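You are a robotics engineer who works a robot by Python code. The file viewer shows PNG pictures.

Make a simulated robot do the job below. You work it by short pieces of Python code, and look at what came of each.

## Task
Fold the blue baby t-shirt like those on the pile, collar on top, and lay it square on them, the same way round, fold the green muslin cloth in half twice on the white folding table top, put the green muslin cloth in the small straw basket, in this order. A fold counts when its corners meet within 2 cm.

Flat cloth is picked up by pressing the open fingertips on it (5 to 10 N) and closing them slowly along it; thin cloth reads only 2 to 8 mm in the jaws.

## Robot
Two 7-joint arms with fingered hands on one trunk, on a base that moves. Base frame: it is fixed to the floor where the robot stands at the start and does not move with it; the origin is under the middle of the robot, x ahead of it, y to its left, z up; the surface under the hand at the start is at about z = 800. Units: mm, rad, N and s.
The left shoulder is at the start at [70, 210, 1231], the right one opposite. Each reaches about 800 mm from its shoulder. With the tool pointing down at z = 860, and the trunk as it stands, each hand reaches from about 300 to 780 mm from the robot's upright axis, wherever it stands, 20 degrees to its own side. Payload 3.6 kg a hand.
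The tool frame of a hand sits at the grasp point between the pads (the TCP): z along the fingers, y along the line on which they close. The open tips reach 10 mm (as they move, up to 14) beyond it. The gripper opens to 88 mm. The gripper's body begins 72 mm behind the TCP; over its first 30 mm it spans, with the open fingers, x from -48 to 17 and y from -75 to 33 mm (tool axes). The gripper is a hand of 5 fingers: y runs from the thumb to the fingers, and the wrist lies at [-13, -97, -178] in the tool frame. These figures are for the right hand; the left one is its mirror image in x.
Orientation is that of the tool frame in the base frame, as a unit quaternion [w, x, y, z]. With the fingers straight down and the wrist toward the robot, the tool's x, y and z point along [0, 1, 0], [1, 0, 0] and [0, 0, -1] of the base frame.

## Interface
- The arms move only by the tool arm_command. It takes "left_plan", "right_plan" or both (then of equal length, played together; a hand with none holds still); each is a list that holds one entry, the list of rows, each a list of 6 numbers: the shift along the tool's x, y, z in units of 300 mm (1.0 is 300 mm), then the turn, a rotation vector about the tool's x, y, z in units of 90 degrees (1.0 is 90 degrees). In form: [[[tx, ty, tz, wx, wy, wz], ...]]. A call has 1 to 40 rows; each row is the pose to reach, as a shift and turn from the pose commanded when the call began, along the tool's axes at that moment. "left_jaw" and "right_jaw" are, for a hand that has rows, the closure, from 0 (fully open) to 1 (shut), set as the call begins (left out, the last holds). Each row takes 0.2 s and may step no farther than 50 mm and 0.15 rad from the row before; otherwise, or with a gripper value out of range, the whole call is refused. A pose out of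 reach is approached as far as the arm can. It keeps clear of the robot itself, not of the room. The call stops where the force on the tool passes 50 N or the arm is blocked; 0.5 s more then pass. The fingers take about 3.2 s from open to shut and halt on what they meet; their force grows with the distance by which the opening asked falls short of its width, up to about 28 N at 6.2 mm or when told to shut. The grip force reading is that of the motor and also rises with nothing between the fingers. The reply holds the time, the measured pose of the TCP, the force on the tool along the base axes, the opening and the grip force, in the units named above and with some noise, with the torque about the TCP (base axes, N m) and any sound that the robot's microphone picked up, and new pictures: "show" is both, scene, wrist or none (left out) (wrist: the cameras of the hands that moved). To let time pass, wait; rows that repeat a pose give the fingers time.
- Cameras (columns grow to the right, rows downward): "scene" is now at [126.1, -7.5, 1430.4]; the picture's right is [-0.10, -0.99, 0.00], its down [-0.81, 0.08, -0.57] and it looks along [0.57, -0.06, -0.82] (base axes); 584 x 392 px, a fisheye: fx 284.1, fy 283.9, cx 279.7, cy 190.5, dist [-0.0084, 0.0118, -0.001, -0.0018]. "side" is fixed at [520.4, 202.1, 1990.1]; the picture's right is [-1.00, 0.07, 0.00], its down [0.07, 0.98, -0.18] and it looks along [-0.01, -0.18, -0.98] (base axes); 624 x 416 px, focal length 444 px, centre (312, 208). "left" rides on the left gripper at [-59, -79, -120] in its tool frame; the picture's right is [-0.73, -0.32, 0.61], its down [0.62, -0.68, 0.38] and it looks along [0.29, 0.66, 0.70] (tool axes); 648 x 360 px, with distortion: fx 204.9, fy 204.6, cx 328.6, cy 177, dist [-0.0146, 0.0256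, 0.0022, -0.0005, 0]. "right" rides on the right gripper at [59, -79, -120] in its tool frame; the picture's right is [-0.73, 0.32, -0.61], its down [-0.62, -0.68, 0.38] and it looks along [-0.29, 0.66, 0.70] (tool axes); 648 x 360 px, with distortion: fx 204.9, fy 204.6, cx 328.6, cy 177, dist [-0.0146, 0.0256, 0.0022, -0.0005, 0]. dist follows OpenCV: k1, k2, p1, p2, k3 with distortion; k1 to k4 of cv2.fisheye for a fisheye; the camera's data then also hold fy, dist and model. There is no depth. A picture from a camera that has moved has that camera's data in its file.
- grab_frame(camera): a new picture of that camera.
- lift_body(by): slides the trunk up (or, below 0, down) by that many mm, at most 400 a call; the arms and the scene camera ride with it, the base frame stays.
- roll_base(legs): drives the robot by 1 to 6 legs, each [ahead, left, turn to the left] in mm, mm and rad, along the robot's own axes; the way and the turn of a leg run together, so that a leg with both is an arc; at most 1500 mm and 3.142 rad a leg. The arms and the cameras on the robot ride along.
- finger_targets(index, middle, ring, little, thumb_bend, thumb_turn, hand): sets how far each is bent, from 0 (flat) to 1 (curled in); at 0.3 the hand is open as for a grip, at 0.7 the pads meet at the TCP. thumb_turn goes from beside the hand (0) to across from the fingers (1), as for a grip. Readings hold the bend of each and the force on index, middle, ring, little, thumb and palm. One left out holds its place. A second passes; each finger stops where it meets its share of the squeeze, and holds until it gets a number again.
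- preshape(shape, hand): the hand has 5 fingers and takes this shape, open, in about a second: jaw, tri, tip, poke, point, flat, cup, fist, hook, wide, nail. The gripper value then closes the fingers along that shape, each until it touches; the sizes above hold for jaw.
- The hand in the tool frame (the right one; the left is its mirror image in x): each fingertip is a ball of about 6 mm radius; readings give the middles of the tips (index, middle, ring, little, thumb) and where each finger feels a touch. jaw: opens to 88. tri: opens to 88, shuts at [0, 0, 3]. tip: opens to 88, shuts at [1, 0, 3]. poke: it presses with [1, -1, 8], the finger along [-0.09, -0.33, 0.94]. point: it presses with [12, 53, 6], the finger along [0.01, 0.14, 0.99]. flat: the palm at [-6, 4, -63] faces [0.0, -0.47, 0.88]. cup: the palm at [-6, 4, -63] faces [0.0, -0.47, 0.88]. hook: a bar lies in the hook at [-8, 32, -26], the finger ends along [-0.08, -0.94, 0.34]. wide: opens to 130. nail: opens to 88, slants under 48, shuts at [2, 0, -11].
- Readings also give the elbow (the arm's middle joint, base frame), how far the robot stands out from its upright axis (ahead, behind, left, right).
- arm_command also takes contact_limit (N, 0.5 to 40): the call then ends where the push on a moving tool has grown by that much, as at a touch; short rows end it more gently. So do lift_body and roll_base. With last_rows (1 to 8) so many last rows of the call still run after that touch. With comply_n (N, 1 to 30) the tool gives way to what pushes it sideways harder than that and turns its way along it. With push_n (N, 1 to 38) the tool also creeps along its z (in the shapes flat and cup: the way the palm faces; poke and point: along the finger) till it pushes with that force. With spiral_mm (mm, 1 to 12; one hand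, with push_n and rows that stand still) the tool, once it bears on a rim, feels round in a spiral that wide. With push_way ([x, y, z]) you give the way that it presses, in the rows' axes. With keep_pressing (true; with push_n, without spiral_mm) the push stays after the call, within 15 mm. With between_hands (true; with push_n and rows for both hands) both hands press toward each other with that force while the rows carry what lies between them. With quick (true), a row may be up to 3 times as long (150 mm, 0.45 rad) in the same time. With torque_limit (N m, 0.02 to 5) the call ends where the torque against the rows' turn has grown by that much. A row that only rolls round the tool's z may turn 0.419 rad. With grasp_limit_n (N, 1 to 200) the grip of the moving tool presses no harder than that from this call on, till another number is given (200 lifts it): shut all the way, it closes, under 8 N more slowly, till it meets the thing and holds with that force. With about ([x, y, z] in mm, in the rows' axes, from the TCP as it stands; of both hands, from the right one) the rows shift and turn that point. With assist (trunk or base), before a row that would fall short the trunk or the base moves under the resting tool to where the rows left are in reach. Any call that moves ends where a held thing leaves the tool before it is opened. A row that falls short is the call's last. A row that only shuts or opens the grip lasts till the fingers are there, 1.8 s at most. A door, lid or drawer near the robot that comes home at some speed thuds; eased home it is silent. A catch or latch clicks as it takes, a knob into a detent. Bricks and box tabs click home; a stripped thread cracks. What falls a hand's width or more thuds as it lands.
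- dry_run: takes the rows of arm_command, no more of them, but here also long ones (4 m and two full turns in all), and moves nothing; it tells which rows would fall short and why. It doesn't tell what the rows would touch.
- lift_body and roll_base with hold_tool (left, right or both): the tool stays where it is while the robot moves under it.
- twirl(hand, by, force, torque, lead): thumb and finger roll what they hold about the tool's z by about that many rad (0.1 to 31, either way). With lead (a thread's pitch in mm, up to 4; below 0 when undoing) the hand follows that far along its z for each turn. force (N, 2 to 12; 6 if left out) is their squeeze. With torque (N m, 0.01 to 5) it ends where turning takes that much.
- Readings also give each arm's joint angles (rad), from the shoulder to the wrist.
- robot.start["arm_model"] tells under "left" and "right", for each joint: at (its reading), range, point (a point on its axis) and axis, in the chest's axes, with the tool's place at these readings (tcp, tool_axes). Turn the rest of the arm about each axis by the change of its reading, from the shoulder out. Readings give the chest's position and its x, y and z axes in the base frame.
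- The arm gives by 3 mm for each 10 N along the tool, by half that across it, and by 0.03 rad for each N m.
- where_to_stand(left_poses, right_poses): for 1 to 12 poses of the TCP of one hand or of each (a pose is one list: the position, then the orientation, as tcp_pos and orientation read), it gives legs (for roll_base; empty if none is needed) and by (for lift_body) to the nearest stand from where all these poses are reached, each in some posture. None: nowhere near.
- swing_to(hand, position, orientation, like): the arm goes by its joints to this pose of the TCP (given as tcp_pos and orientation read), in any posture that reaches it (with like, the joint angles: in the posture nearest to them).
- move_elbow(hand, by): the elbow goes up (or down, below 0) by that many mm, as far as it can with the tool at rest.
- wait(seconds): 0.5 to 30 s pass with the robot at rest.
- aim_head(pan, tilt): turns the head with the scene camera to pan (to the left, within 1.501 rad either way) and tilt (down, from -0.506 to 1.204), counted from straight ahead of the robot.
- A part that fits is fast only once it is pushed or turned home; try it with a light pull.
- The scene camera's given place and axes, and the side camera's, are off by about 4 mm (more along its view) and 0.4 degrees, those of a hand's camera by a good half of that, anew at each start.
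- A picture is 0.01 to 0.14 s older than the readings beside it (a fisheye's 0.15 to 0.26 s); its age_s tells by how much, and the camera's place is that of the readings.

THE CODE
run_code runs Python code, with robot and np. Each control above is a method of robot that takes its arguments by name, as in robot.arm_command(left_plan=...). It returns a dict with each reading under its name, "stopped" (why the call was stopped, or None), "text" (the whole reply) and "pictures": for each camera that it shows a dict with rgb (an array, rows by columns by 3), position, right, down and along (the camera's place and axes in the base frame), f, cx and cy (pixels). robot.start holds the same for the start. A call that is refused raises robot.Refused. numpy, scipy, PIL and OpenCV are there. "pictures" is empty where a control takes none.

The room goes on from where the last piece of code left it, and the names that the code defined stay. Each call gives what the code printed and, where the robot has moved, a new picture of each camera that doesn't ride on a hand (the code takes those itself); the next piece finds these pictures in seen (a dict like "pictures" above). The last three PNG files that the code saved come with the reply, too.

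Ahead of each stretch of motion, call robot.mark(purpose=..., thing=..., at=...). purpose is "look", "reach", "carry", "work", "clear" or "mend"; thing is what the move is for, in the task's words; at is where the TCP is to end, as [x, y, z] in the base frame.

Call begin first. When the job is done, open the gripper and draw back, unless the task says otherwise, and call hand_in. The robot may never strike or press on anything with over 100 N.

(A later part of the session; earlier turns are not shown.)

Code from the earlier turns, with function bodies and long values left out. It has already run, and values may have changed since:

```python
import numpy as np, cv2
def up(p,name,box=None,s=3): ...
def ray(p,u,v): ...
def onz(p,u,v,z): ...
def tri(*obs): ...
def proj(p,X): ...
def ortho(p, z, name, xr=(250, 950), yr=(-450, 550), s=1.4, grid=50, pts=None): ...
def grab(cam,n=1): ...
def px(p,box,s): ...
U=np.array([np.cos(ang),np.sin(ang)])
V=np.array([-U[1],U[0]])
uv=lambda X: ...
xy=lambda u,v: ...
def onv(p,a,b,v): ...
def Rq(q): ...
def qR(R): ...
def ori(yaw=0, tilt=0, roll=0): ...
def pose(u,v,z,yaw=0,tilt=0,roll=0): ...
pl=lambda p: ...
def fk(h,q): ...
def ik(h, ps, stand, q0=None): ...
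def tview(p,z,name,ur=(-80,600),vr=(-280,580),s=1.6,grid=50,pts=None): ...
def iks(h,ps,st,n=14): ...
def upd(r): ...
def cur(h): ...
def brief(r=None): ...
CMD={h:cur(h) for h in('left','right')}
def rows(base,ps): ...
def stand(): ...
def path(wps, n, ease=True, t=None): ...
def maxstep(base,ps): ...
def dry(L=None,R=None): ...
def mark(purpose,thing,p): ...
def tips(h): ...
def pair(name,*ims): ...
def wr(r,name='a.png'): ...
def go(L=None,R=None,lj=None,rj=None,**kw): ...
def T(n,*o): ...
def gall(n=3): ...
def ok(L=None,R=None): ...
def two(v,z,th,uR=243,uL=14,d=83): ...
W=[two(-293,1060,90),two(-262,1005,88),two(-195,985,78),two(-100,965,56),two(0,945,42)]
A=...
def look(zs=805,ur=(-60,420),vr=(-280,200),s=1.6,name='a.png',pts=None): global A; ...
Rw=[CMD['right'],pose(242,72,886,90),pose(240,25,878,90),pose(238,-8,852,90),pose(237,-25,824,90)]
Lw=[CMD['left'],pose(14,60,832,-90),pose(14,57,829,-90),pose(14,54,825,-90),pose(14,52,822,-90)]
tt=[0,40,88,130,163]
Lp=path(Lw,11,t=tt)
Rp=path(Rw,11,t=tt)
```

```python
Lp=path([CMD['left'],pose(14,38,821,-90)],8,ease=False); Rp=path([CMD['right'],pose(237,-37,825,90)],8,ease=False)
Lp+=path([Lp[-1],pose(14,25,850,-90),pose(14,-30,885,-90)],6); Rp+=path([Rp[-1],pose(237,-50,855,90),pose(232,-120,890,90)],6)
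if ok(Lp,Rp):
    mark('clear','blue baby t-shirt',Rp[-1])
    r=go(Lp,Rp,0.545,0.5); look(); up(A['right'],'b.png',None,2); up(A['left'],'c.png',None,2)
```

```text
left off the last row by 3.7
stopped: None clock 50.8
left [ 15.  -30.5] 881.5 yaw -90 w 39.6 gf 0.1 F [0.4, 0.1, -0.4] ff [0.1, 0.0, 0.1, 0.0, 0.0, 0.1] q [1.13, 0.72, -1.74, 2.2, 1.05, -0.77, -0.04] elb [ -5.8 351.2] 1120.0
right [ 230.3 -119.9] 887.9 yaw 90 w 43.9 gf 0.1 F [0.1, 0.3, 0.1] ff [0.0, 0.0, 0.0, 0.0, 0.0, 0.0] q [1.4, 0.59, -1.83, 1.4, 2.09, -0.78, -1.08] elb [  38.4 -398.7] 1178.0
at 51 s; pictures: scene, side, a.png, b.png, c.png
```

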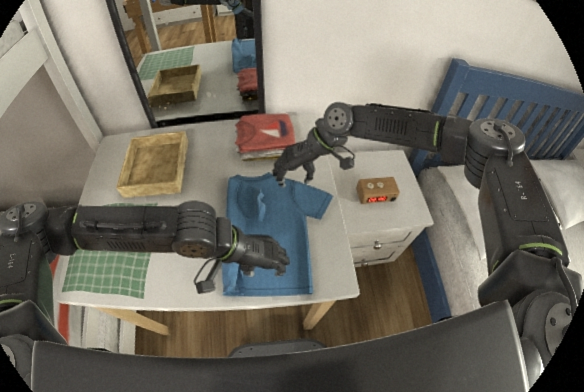

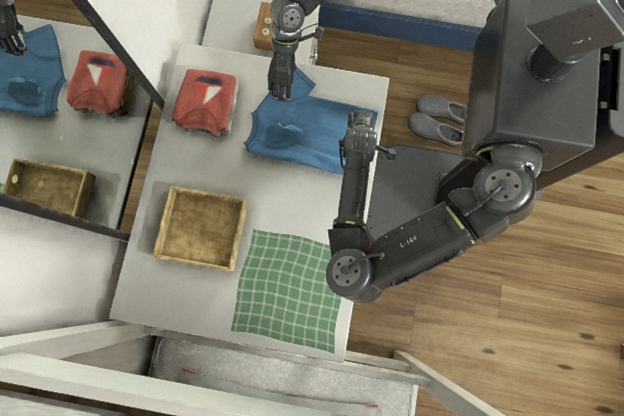

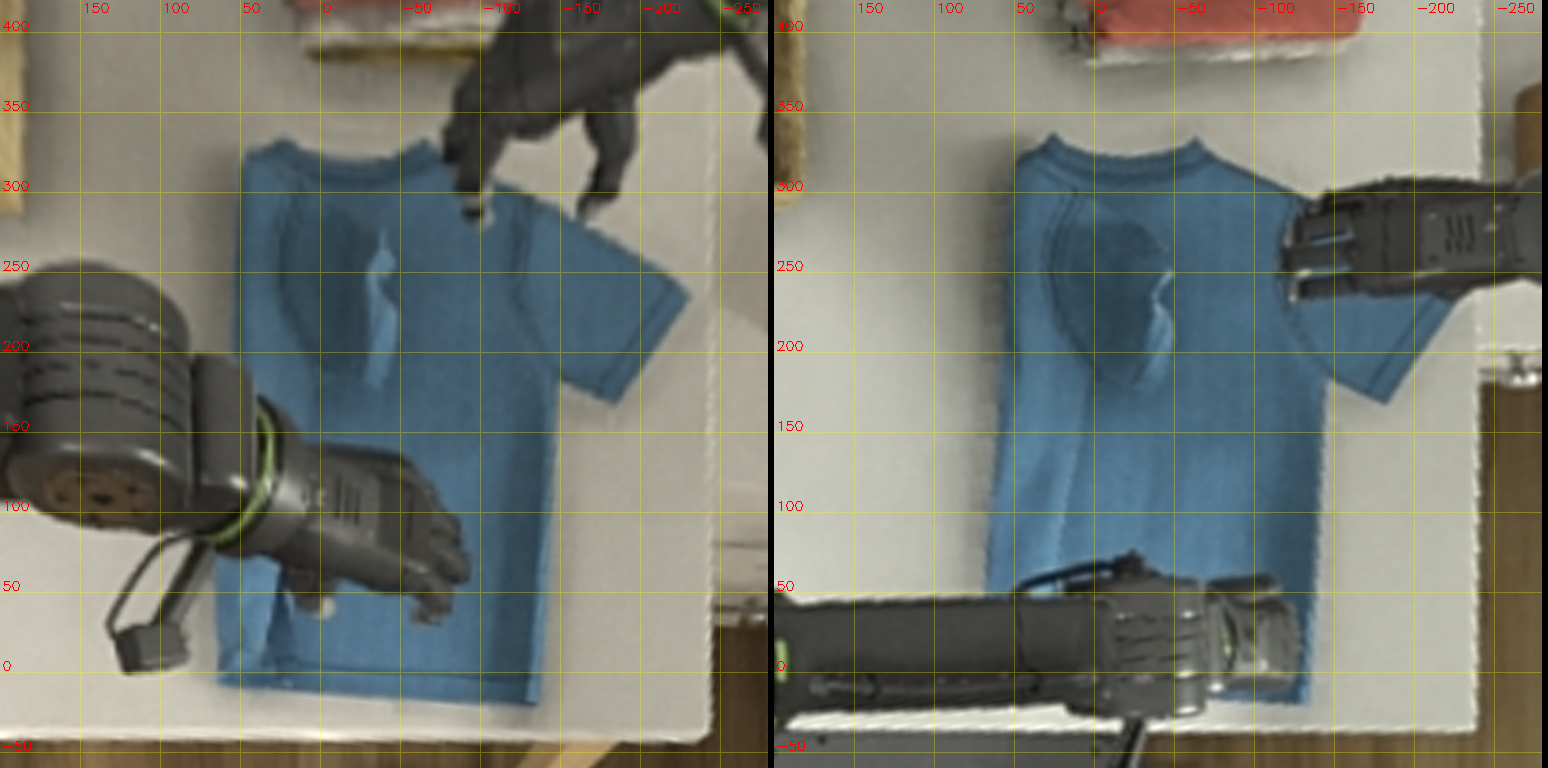

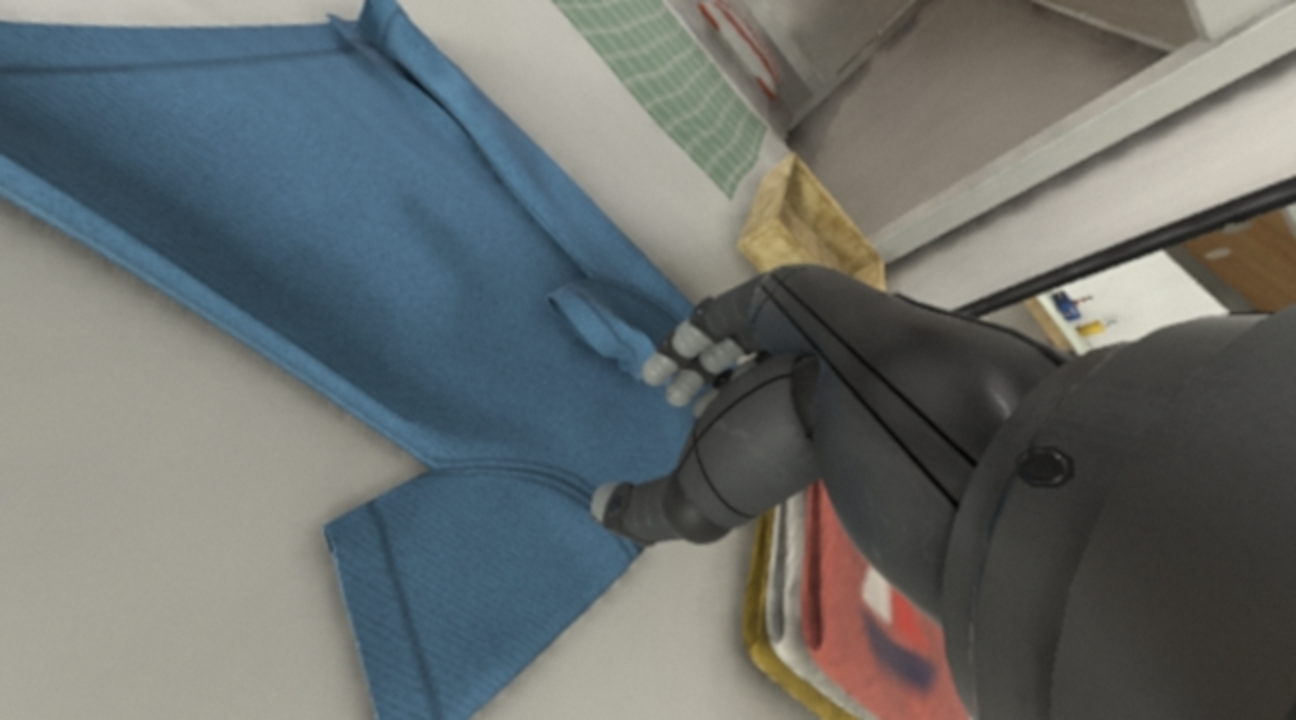

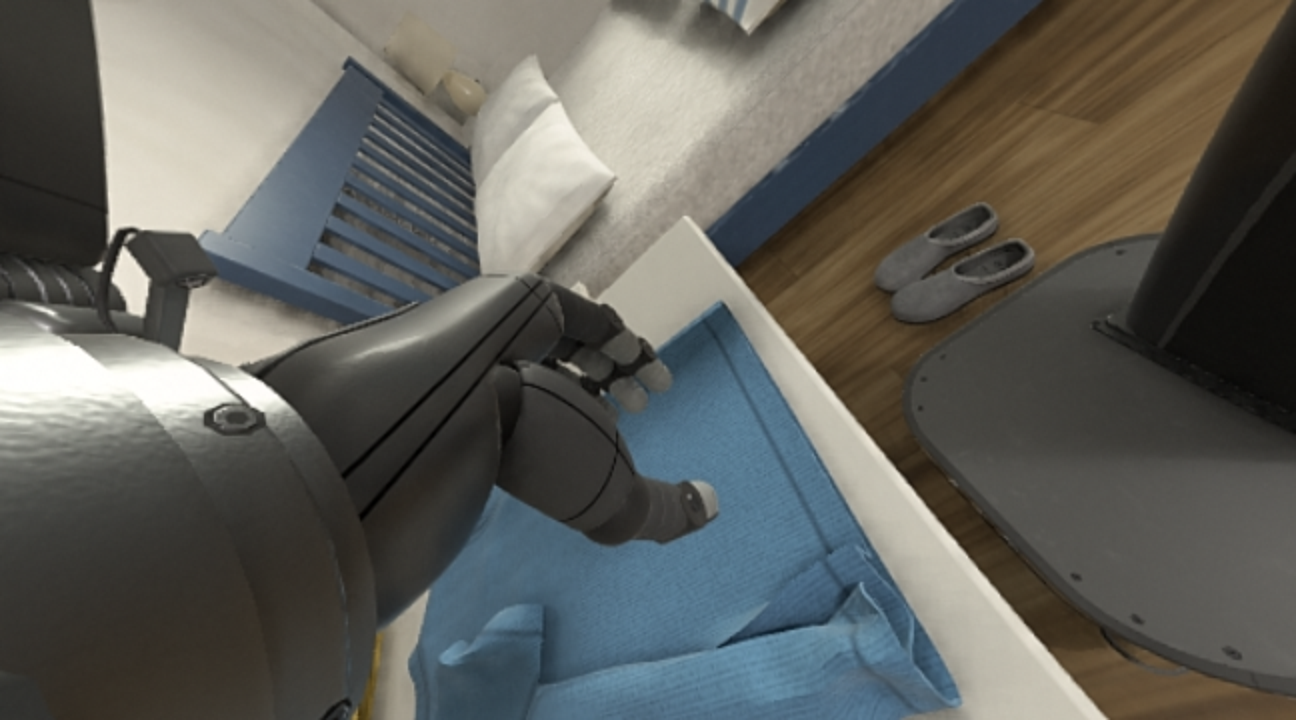

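```python
gL=pose(0,-110,816,-90); gR=pose(218,-191,816,90)
Lp=path([CMD['left'],pose(4,-95,860,-90),pose(0,-110,822,-90)],7)+[gL]; Rp=path([CMD['right'],pose(221,-180,860,90),pose(218,-191,822,90)],7)+[gR]
if ok(Lp,Rp):
    mark('reach','blue baby t-shirt',gR)
    go(Lp,Rp,0.66,0.66)
    r=go([gL]*3,[gR]*3,push_n=6,show='wrist'); print(tips('left'),tips('right')); wr(r)
```

```text
left off the last row by 3.5
stopped: None clock 53.4
left [   0.4 -110.5] 812.5 yaw -90 w 27.8 gf 0.0 F [0.3, 0.1, 0.4] ff [0.0, 0.1, 0.1, 0.0, 0.0, 0.1] q [0.95, 0.43, -1.75, 1.95, 0.83, -0.76, 0.08] elb [  4.9 271.4] 1058.0
right [ 216.6 -191.4] 813.8 yaw 90 w 28.8 gf 0.1 F [0.3, 0.1, 0.8] ff [0.1, 0.0, 0.0, 0.0, 0.0, 0.0] q [1.22, 0.69, -1.79, 1.29, 2.14, -0.78, -1.35] elb [  10.6 -423.2] 1137.0
left off the last row by 5.1
right off the last row by 4.8
stopped: None clock 54.7
left [   0.4 -111. ] 811.0 yaw -90 w 32.2 gf 1.2 F [0.5, 0.2, 5.1] ff [0.0, 0.0, 0.0, 0.0, 0.1, 0.0] q [0.95, 0.42, -1.76, 1.94, 0.83, -0.76, 0.08] elb [  5.2 270.4] 1057.0
right [ 216.7 -190. ] 811.5 yaw 90 w 28.9 gf 0.0 F [0.3, -0.5, 5.0] ff [0.0, 0.0, 0.1, 0.0, 0.0, 0.0] q [1.21, 0.68, -1.79, 1.28, 2.14, -0.78, -1.36] elb [  11.3 -422. ] 1135.0
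[[-4.000e+00 -1.319e+02  8.077e+02]
 [ 9.100e+00 -1.320e+02  8.076e+02]
 [ 2.320e+01 -1.318e+02  8.108e+02]
 [ 3.600e+01 -1.337e+02  8.212e+02]
 [ 8.000e-01 -8.880e+01  8.094e+02]] [[ 212.1 -169.6  808.3]
 [ 225.9 -170.6  809. ]
 [ 240.6 -167.8  810.6]
 [ 252.7 -166.4  821.2]
 [ 216.8 -212.1  808.5]]
at 55 s; pictures: scene, side, a.png
```

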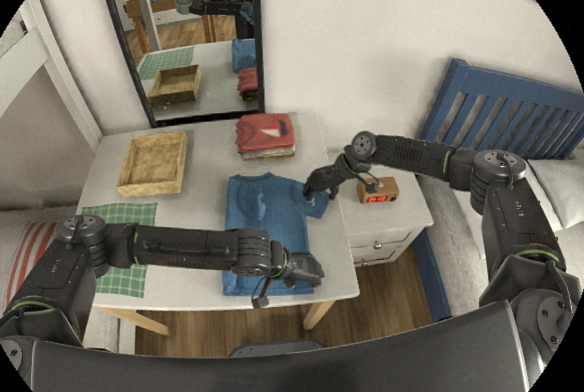

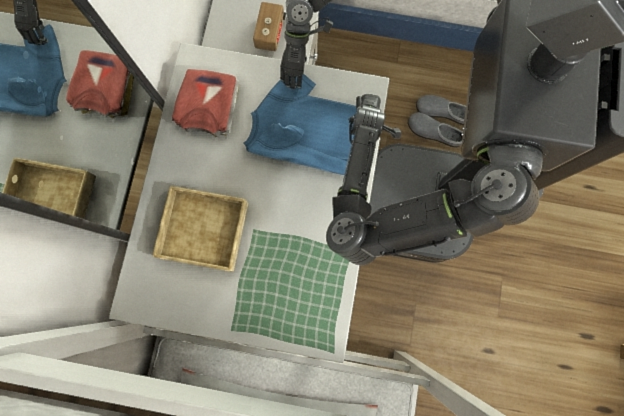

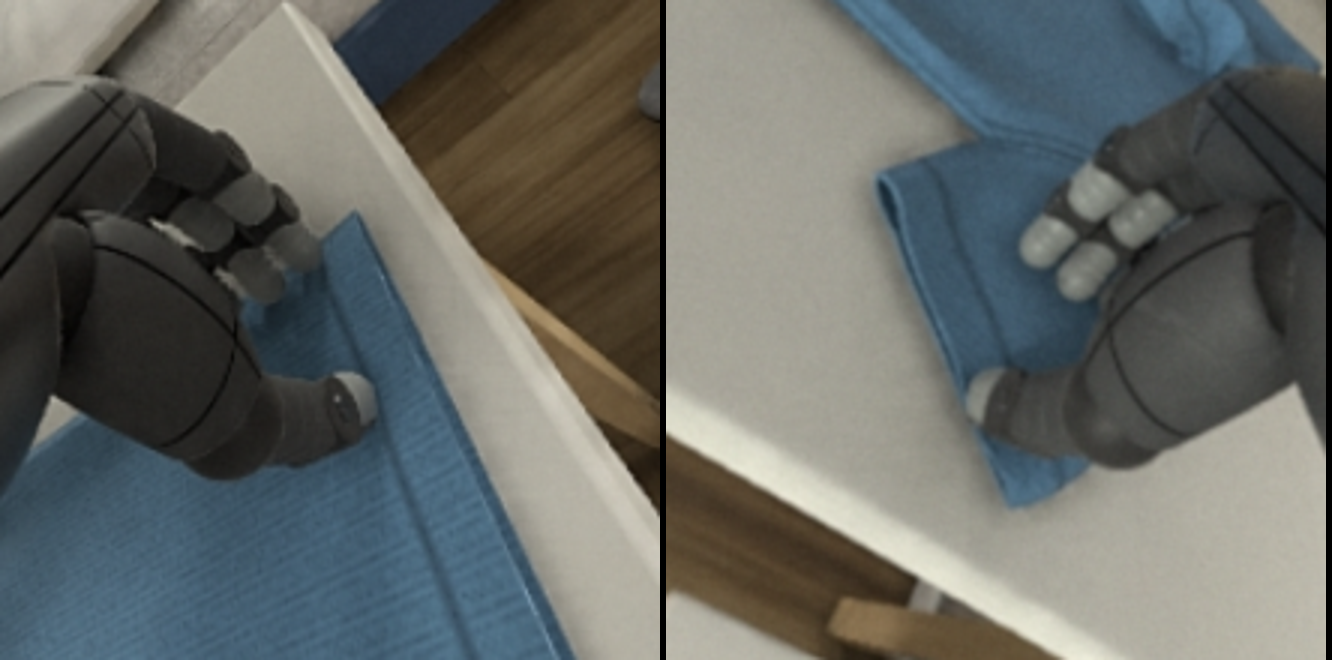

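```python
np.set_printoptions(suppress=True)
def sh(p,du=0,dv=0,dz=0): return (p[0]+np.array([*(du*U+dv*V),dz]),p[1])
def pinch(dL=None,dR=None,n=6,hold=1,push=6.5):
    L=R=None
    if dL is not None: L=[sh(CMD['left'],*(np.array(dL)*min(1,(i+1)/n))) for i in range(n+hold)]
    if dR is not None: R=[sh(CMD['right'],*(np.array(dR)*min(1,(i+1)/n))) for i in range(n+hold)]
    return go(L,R,1,1,push_n=push,show='wrist')
r=pinch((0,14),(0,14)); wr(r,'b.png')
Rw=[CMD['right'],pose(218,-168,848,90),pose(221,-130,882,90),pose(224,-80,893,90),pose(227,-30,870,90),pose(228,-6,832,90)]
Lw=[CMD['left'],pose(0,-96,822,-90),pose(1,-88,830,-90),pose(2,-77,834,-90),pose(2,-65,832,-90),pose(2,-58,825,-90)]
tt=[0,40,90,140,195,240]
Lp=path(Lw,15,t=tt); Rp=path(Rw,15,t=tt)
if ok(Lp,Rp):
    mark('work','blue baby t-shirt',Rp[-1])
    r=go(Lp[:6],Rp[:6],show='wrist'); wr(r,'c.png')
```

```text
stopped: None clock 56.8
left [ -0.3 -97.3] 810.7 yaw -90 w 6.4 gf 27.4 F [-1.4, 0.3, 7.8] ff [0.0, 0.1, 0.1, 0.1, 0.1, 0.0] q [0.95, 0.47, -1.76, 1.96, 0.84, -0.74, 0.05] elb [  0.6 284.7] 1060.0
right [ 216.7 -176.5] 812.0 yaw 90 w 0.0 gf 27.8 F [-0.4, -1.2, 6.5] ff [0.1, 0.0, 0.1, 0.0, 0.1, 0.0] q [1.22, 0.66, -1.79, 1.28, 2.12, -0.76, -1.32] elb [  15.6 -414.7] 1133.9
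left off the last row by 3.5
stopped: None clock 58.6
left [  1.1 -86.8] 826.7 yaw -90 w 4.6 gf 27.9 F [-0.1, -0.5, -0.5] ff [0.0, 0.0, 0.0, 0.1, 0.0, 0.0] q [0.98, 0.51, -1.75, 2.03, 0.85, -0.77, 0.07] elb [  2.  295.4] 1069.0
right [ 220.7 -130.6] 879.1 yaw 90 w 0.0 gf 27.5 F [-0.3, -0.2, -0.2] ff [0.0, 0.0, 0.0, 0.0, 0.0, 0.0] q [1.38, 0.63, -1.84, 1.44, 2.07, -0.76, -1.08] elb [  31.6 -408.6] 1173.0
at 59 s; pictures: scene, side, b.png, c.png
```

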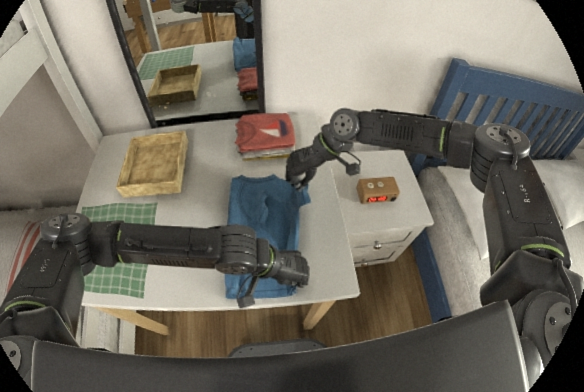

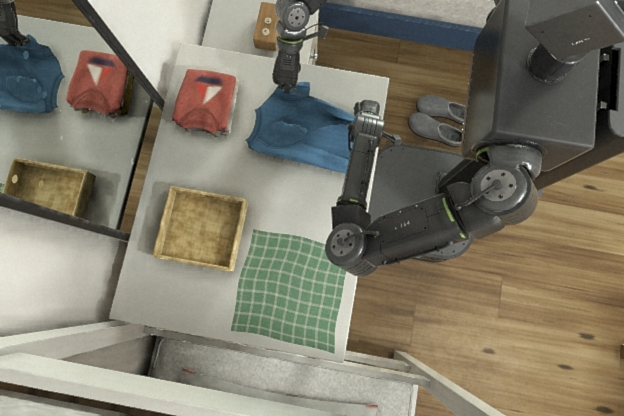

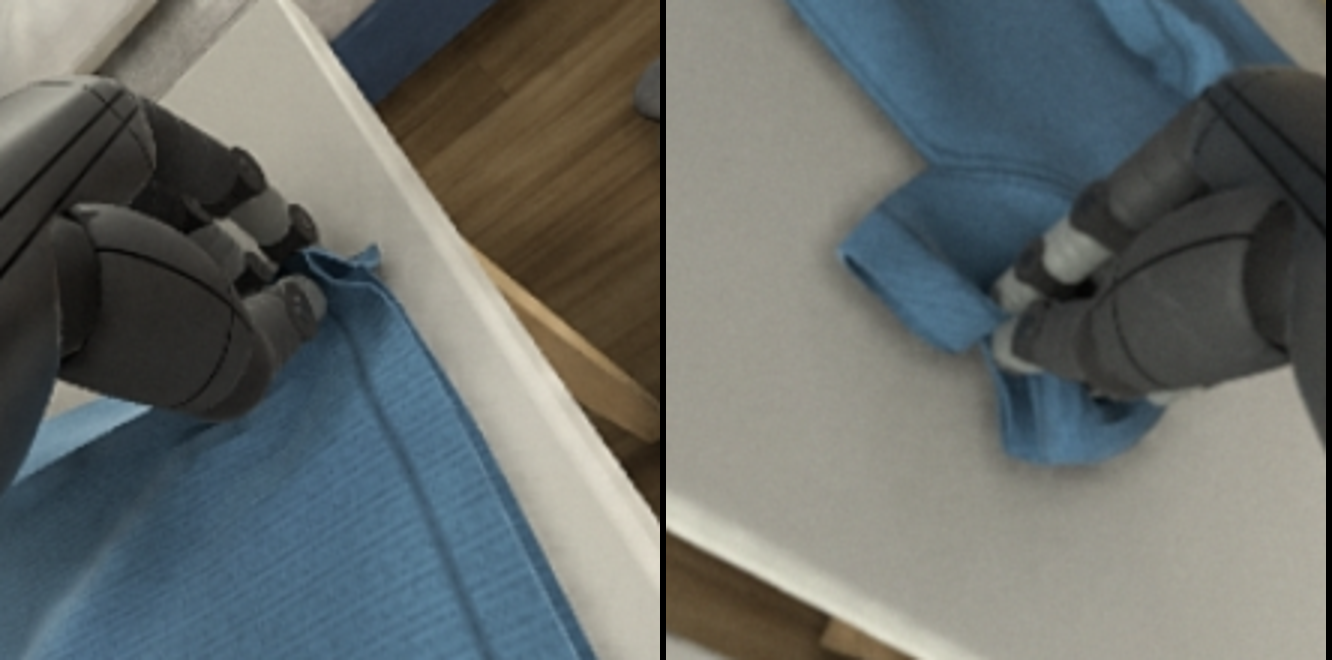

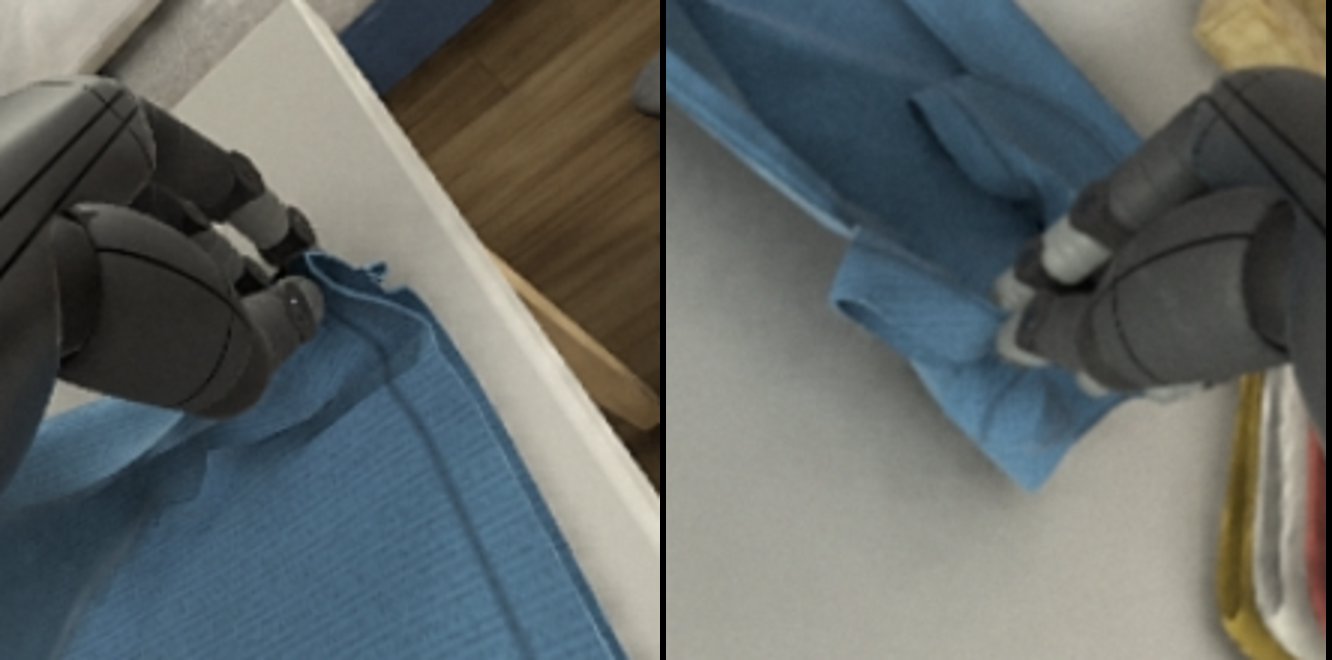

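```python
look(); up(A['right'],'b.png',None,2); up(A['left'],'c.png',None,2)
```

```text
at 61 s; pictures: a.png, b.png, c.png
```

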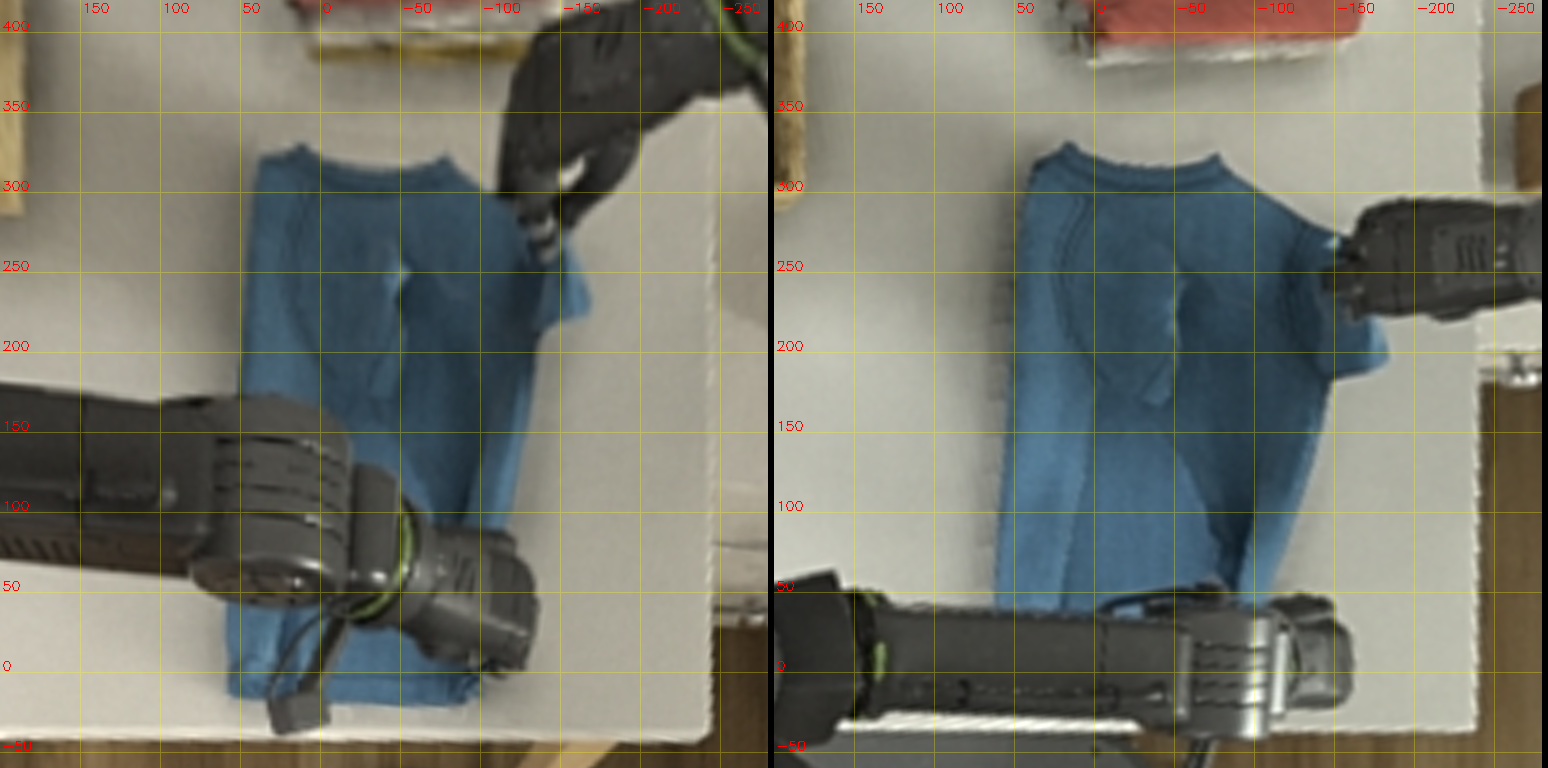

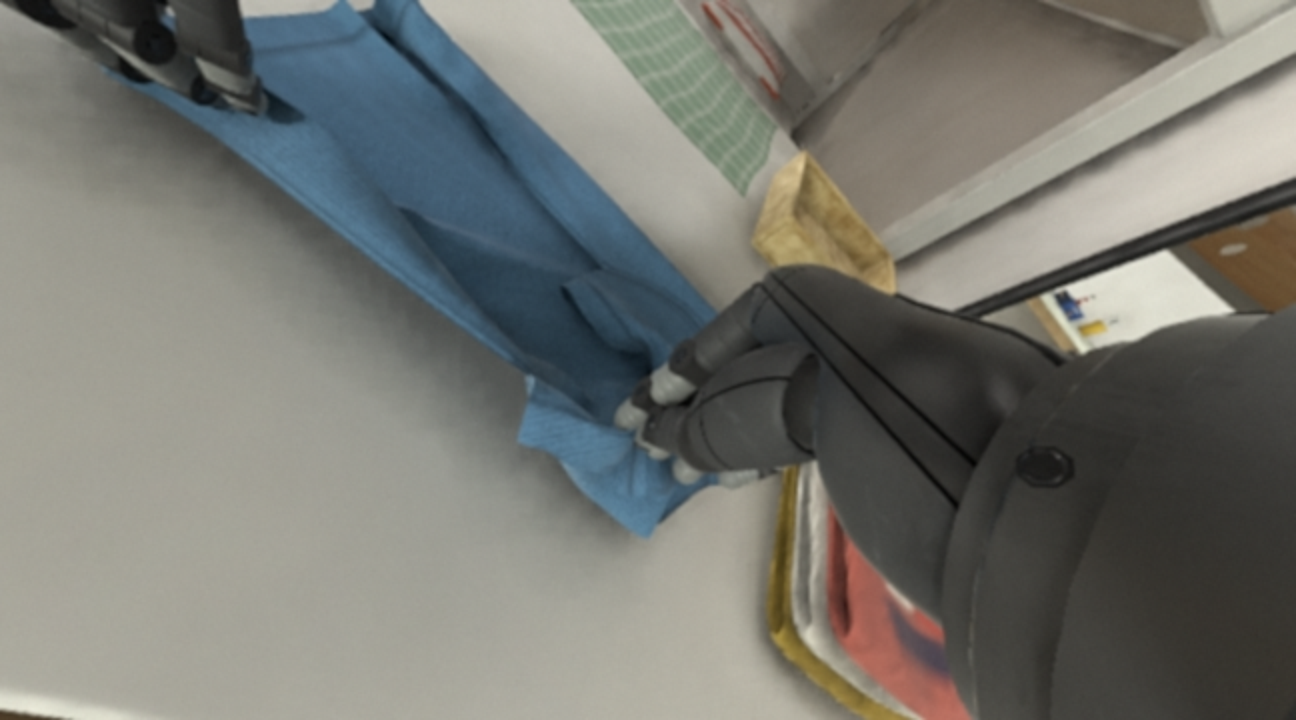

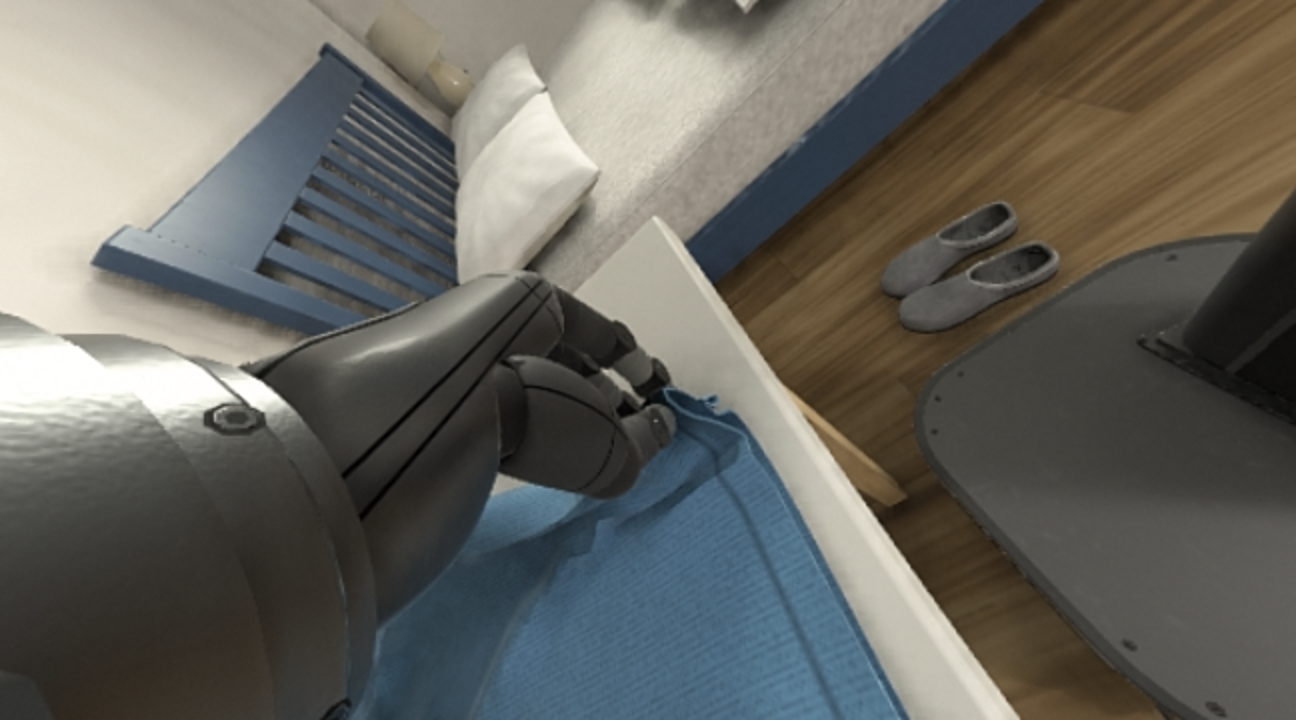

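```python
Rw=[CMD['right'],pose(222,-88,890,90),pose(224,-40,872,90),pose(226,-14,842,90)]
Lw=[CMD['left'],pose(-1,-80,833,-90),pose(-2,-70,833,-90),pose(-3,-62,828,-90)]
tt=[0,44,95,135]
Lp=path(Lw,9,t=tt); Rp=path(Rw,9,t=tt)
if ok(Lp,Rp):
    mark('work','blue baby t-shirt',Rp[-1])
    r=go(Lp,Rp); look(); up(A['right'],'b.png',None,2); up(A['left'],'c.png',None,2)
```

```text
left off the last row by 3.6
stopped: None clock 63.6
left [ -2.8 -60.7] 824.6 yaw -90 w 4.6 gf 27.7 F [0.3, -0.3, -0.4] ff [0.0, 0.0, 0.0, 0.0, 0.1, 0.1] q [0.98, 0.6, -1.76, 2.08, 0.85, -0.74, 0.04] elb [ -9.  318.4] 1075.0
right [225.4 -13.8] 839.9 yaw 90 w 0.0 gf 28.3 F [-0.6, -0.2, 0.2] ff [0.1, 0.1, 0.1, 0.0, 0.1, 0.1] q [1.3, 0.3, -1.84, 1.2, 2.01, -0.68, -0.96] elb [  62.1 -312.3] 1142.0
at 64 s; pictures: scene, side, a.png, b.png, c.png
```

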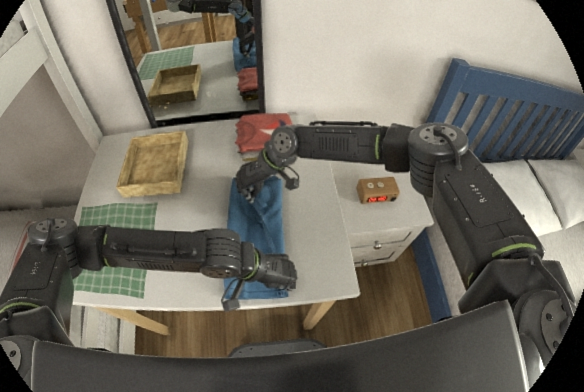

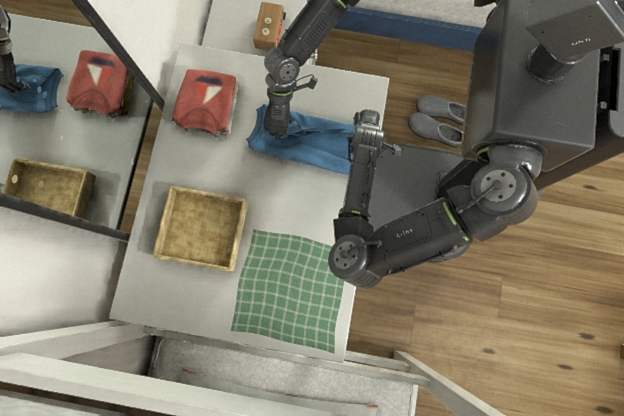

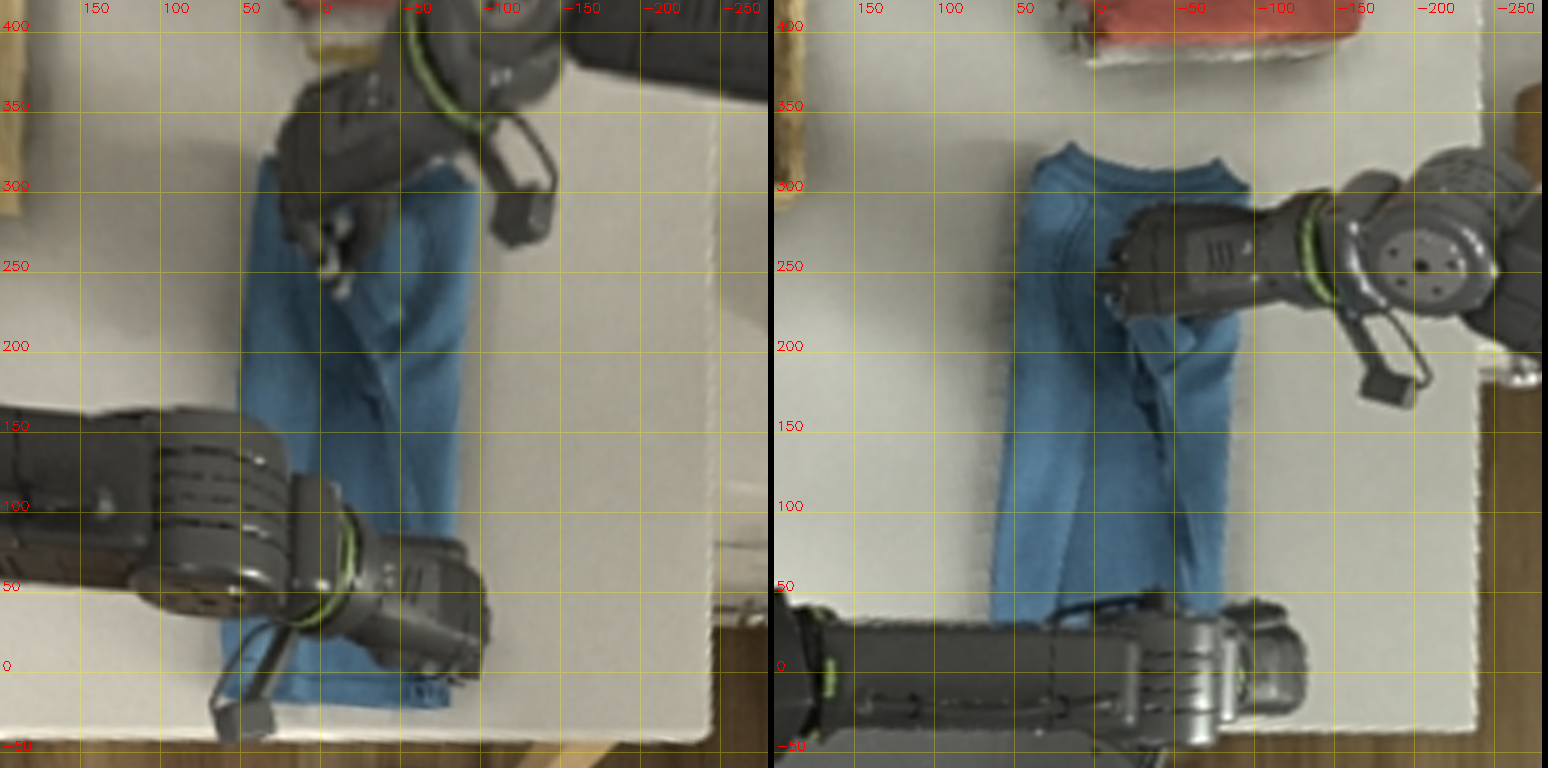

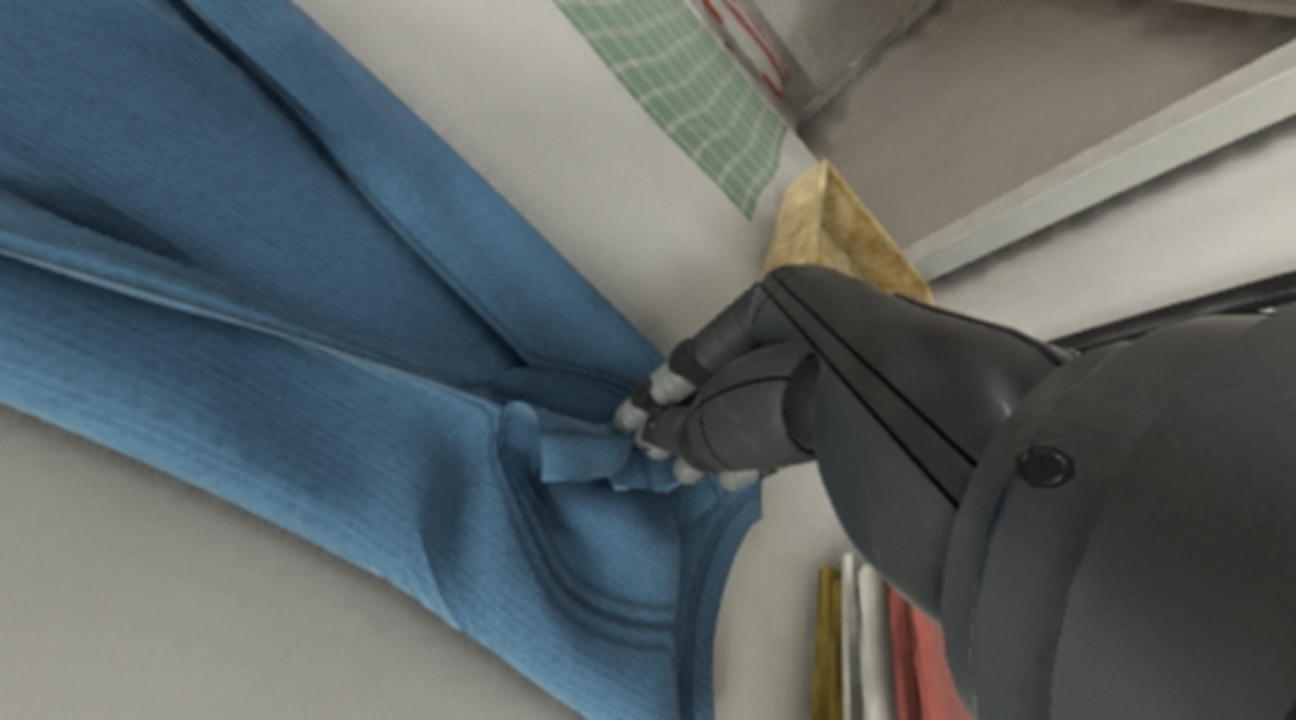

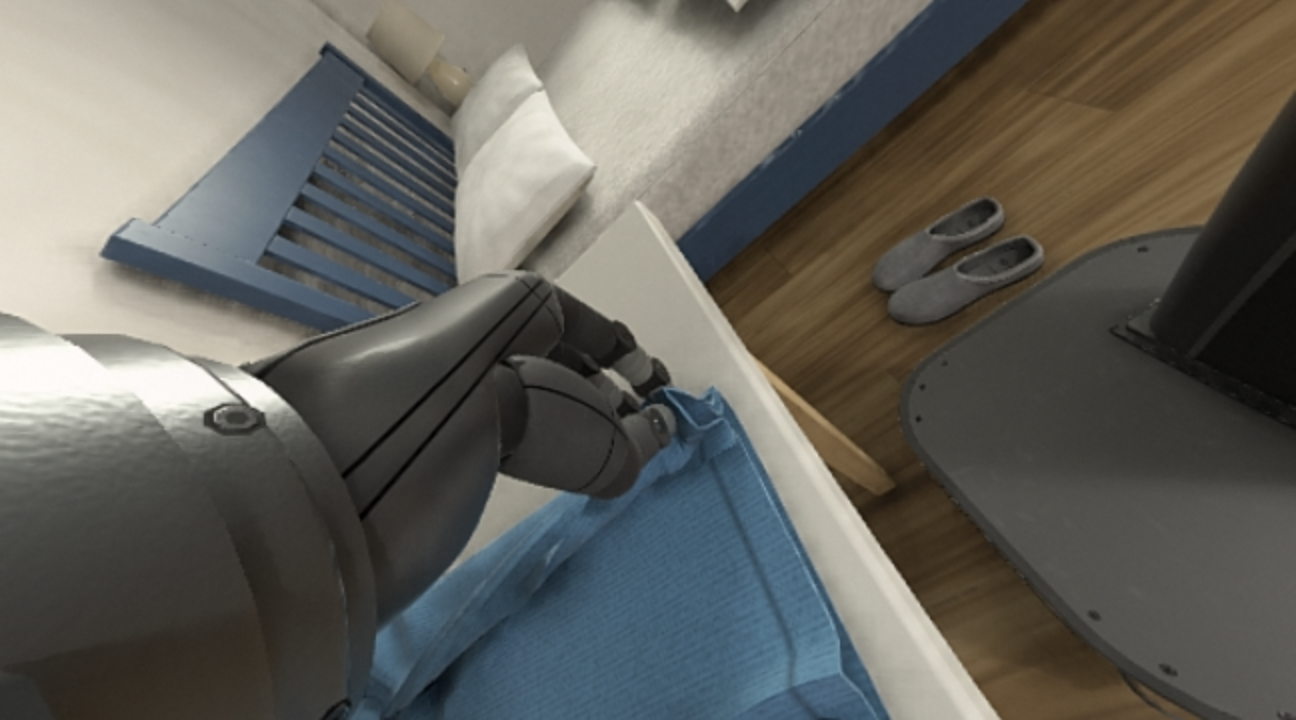

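```python
Lp=path([CMD['left'],pose(-3,-58,822,-90)],2); Rp=path([CMD['right'],pose(226,-15,826,90)],2)
mark('work','blue baby t-shirt',Rp[-1]); go(Lp,Rp)
Lp=path([CMD['left'],pose(-3,-42,823,-90)],5,ease=False); Rp=path([CMD['right'],pose(226,0,828,90)],5,ease=False)
Lp+=path([Lp[-1],pose(-2,-8,825,-90),pose(0,20,850,-85),pose(0,50,900,-70)],9); Rp+=path([Rp[-1],pose(226,22,833,90),pose(220,25,865,88),pose(170,-40,915,70)],9)
if ok(Lp,Rp):
    mark('clear','blue baby t-shirt',Rp[-1])
    r=go(Lp,Rp,0.6,0.6); look(); up(A['right'],'b.png',None,2); up(A['left'],'c.png',None,2)
```

```text
left off the last row by 3.3
stopped: None clock 64.5
left [ -3.6 -56.3] 819.2 yaw -90 w 4.6 gf 27.9 F [0.1, 0.6, -0.1] ff [0.1, 0.0, 0.0, 0.0, 0.0, 0.0] q [0.97, 0.61, -1.77, 2.07, 0.85, -0.73, 0.03] elb [-11.9 321.8] 1074.0
right [225.3 -15.1] 824.4 yaw 90 w 0.0 gf 28.2 F [-0.1, -0.1, 1.2] ff [0.0, 0.0, 0.0, 0.1, 0.0, 0.0] q [1.26, 0.28, -1.83, 1.15, 2.01, -0.68, -1.0] elb [  59.1 -308.9] 1130.0
left off the last row by 3.2
stopped: None clock 68.1
left [-0.3 51.6] 897.2 yaw -70 w 35.8 gf 0.1 F [0.1, 0.2, 0.1] ff [0.0, 0.0, 0.0, 0.1, 0.1, 0.0] q [0.99, 1.07, -1.65, 2.45, 0.76, -0.8, 0.3] elb [-86.5 425.8] 1135.0
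right [169.5 -39.7] 912.7 yaw 70 w 35.3 gf 0.0 F [-0.3, 0.1, 0.1] ff [0.1, 0.0, 0.1, 0.0, 0.0, 0.1] q [1.68, 0.48, -2.17, 1.82, 1.35, -0.38, 0.26] elb [  57.8 -369.1] 1246.0
at 68 s; pictures: scene, side, a.png, b.png, c.png
```

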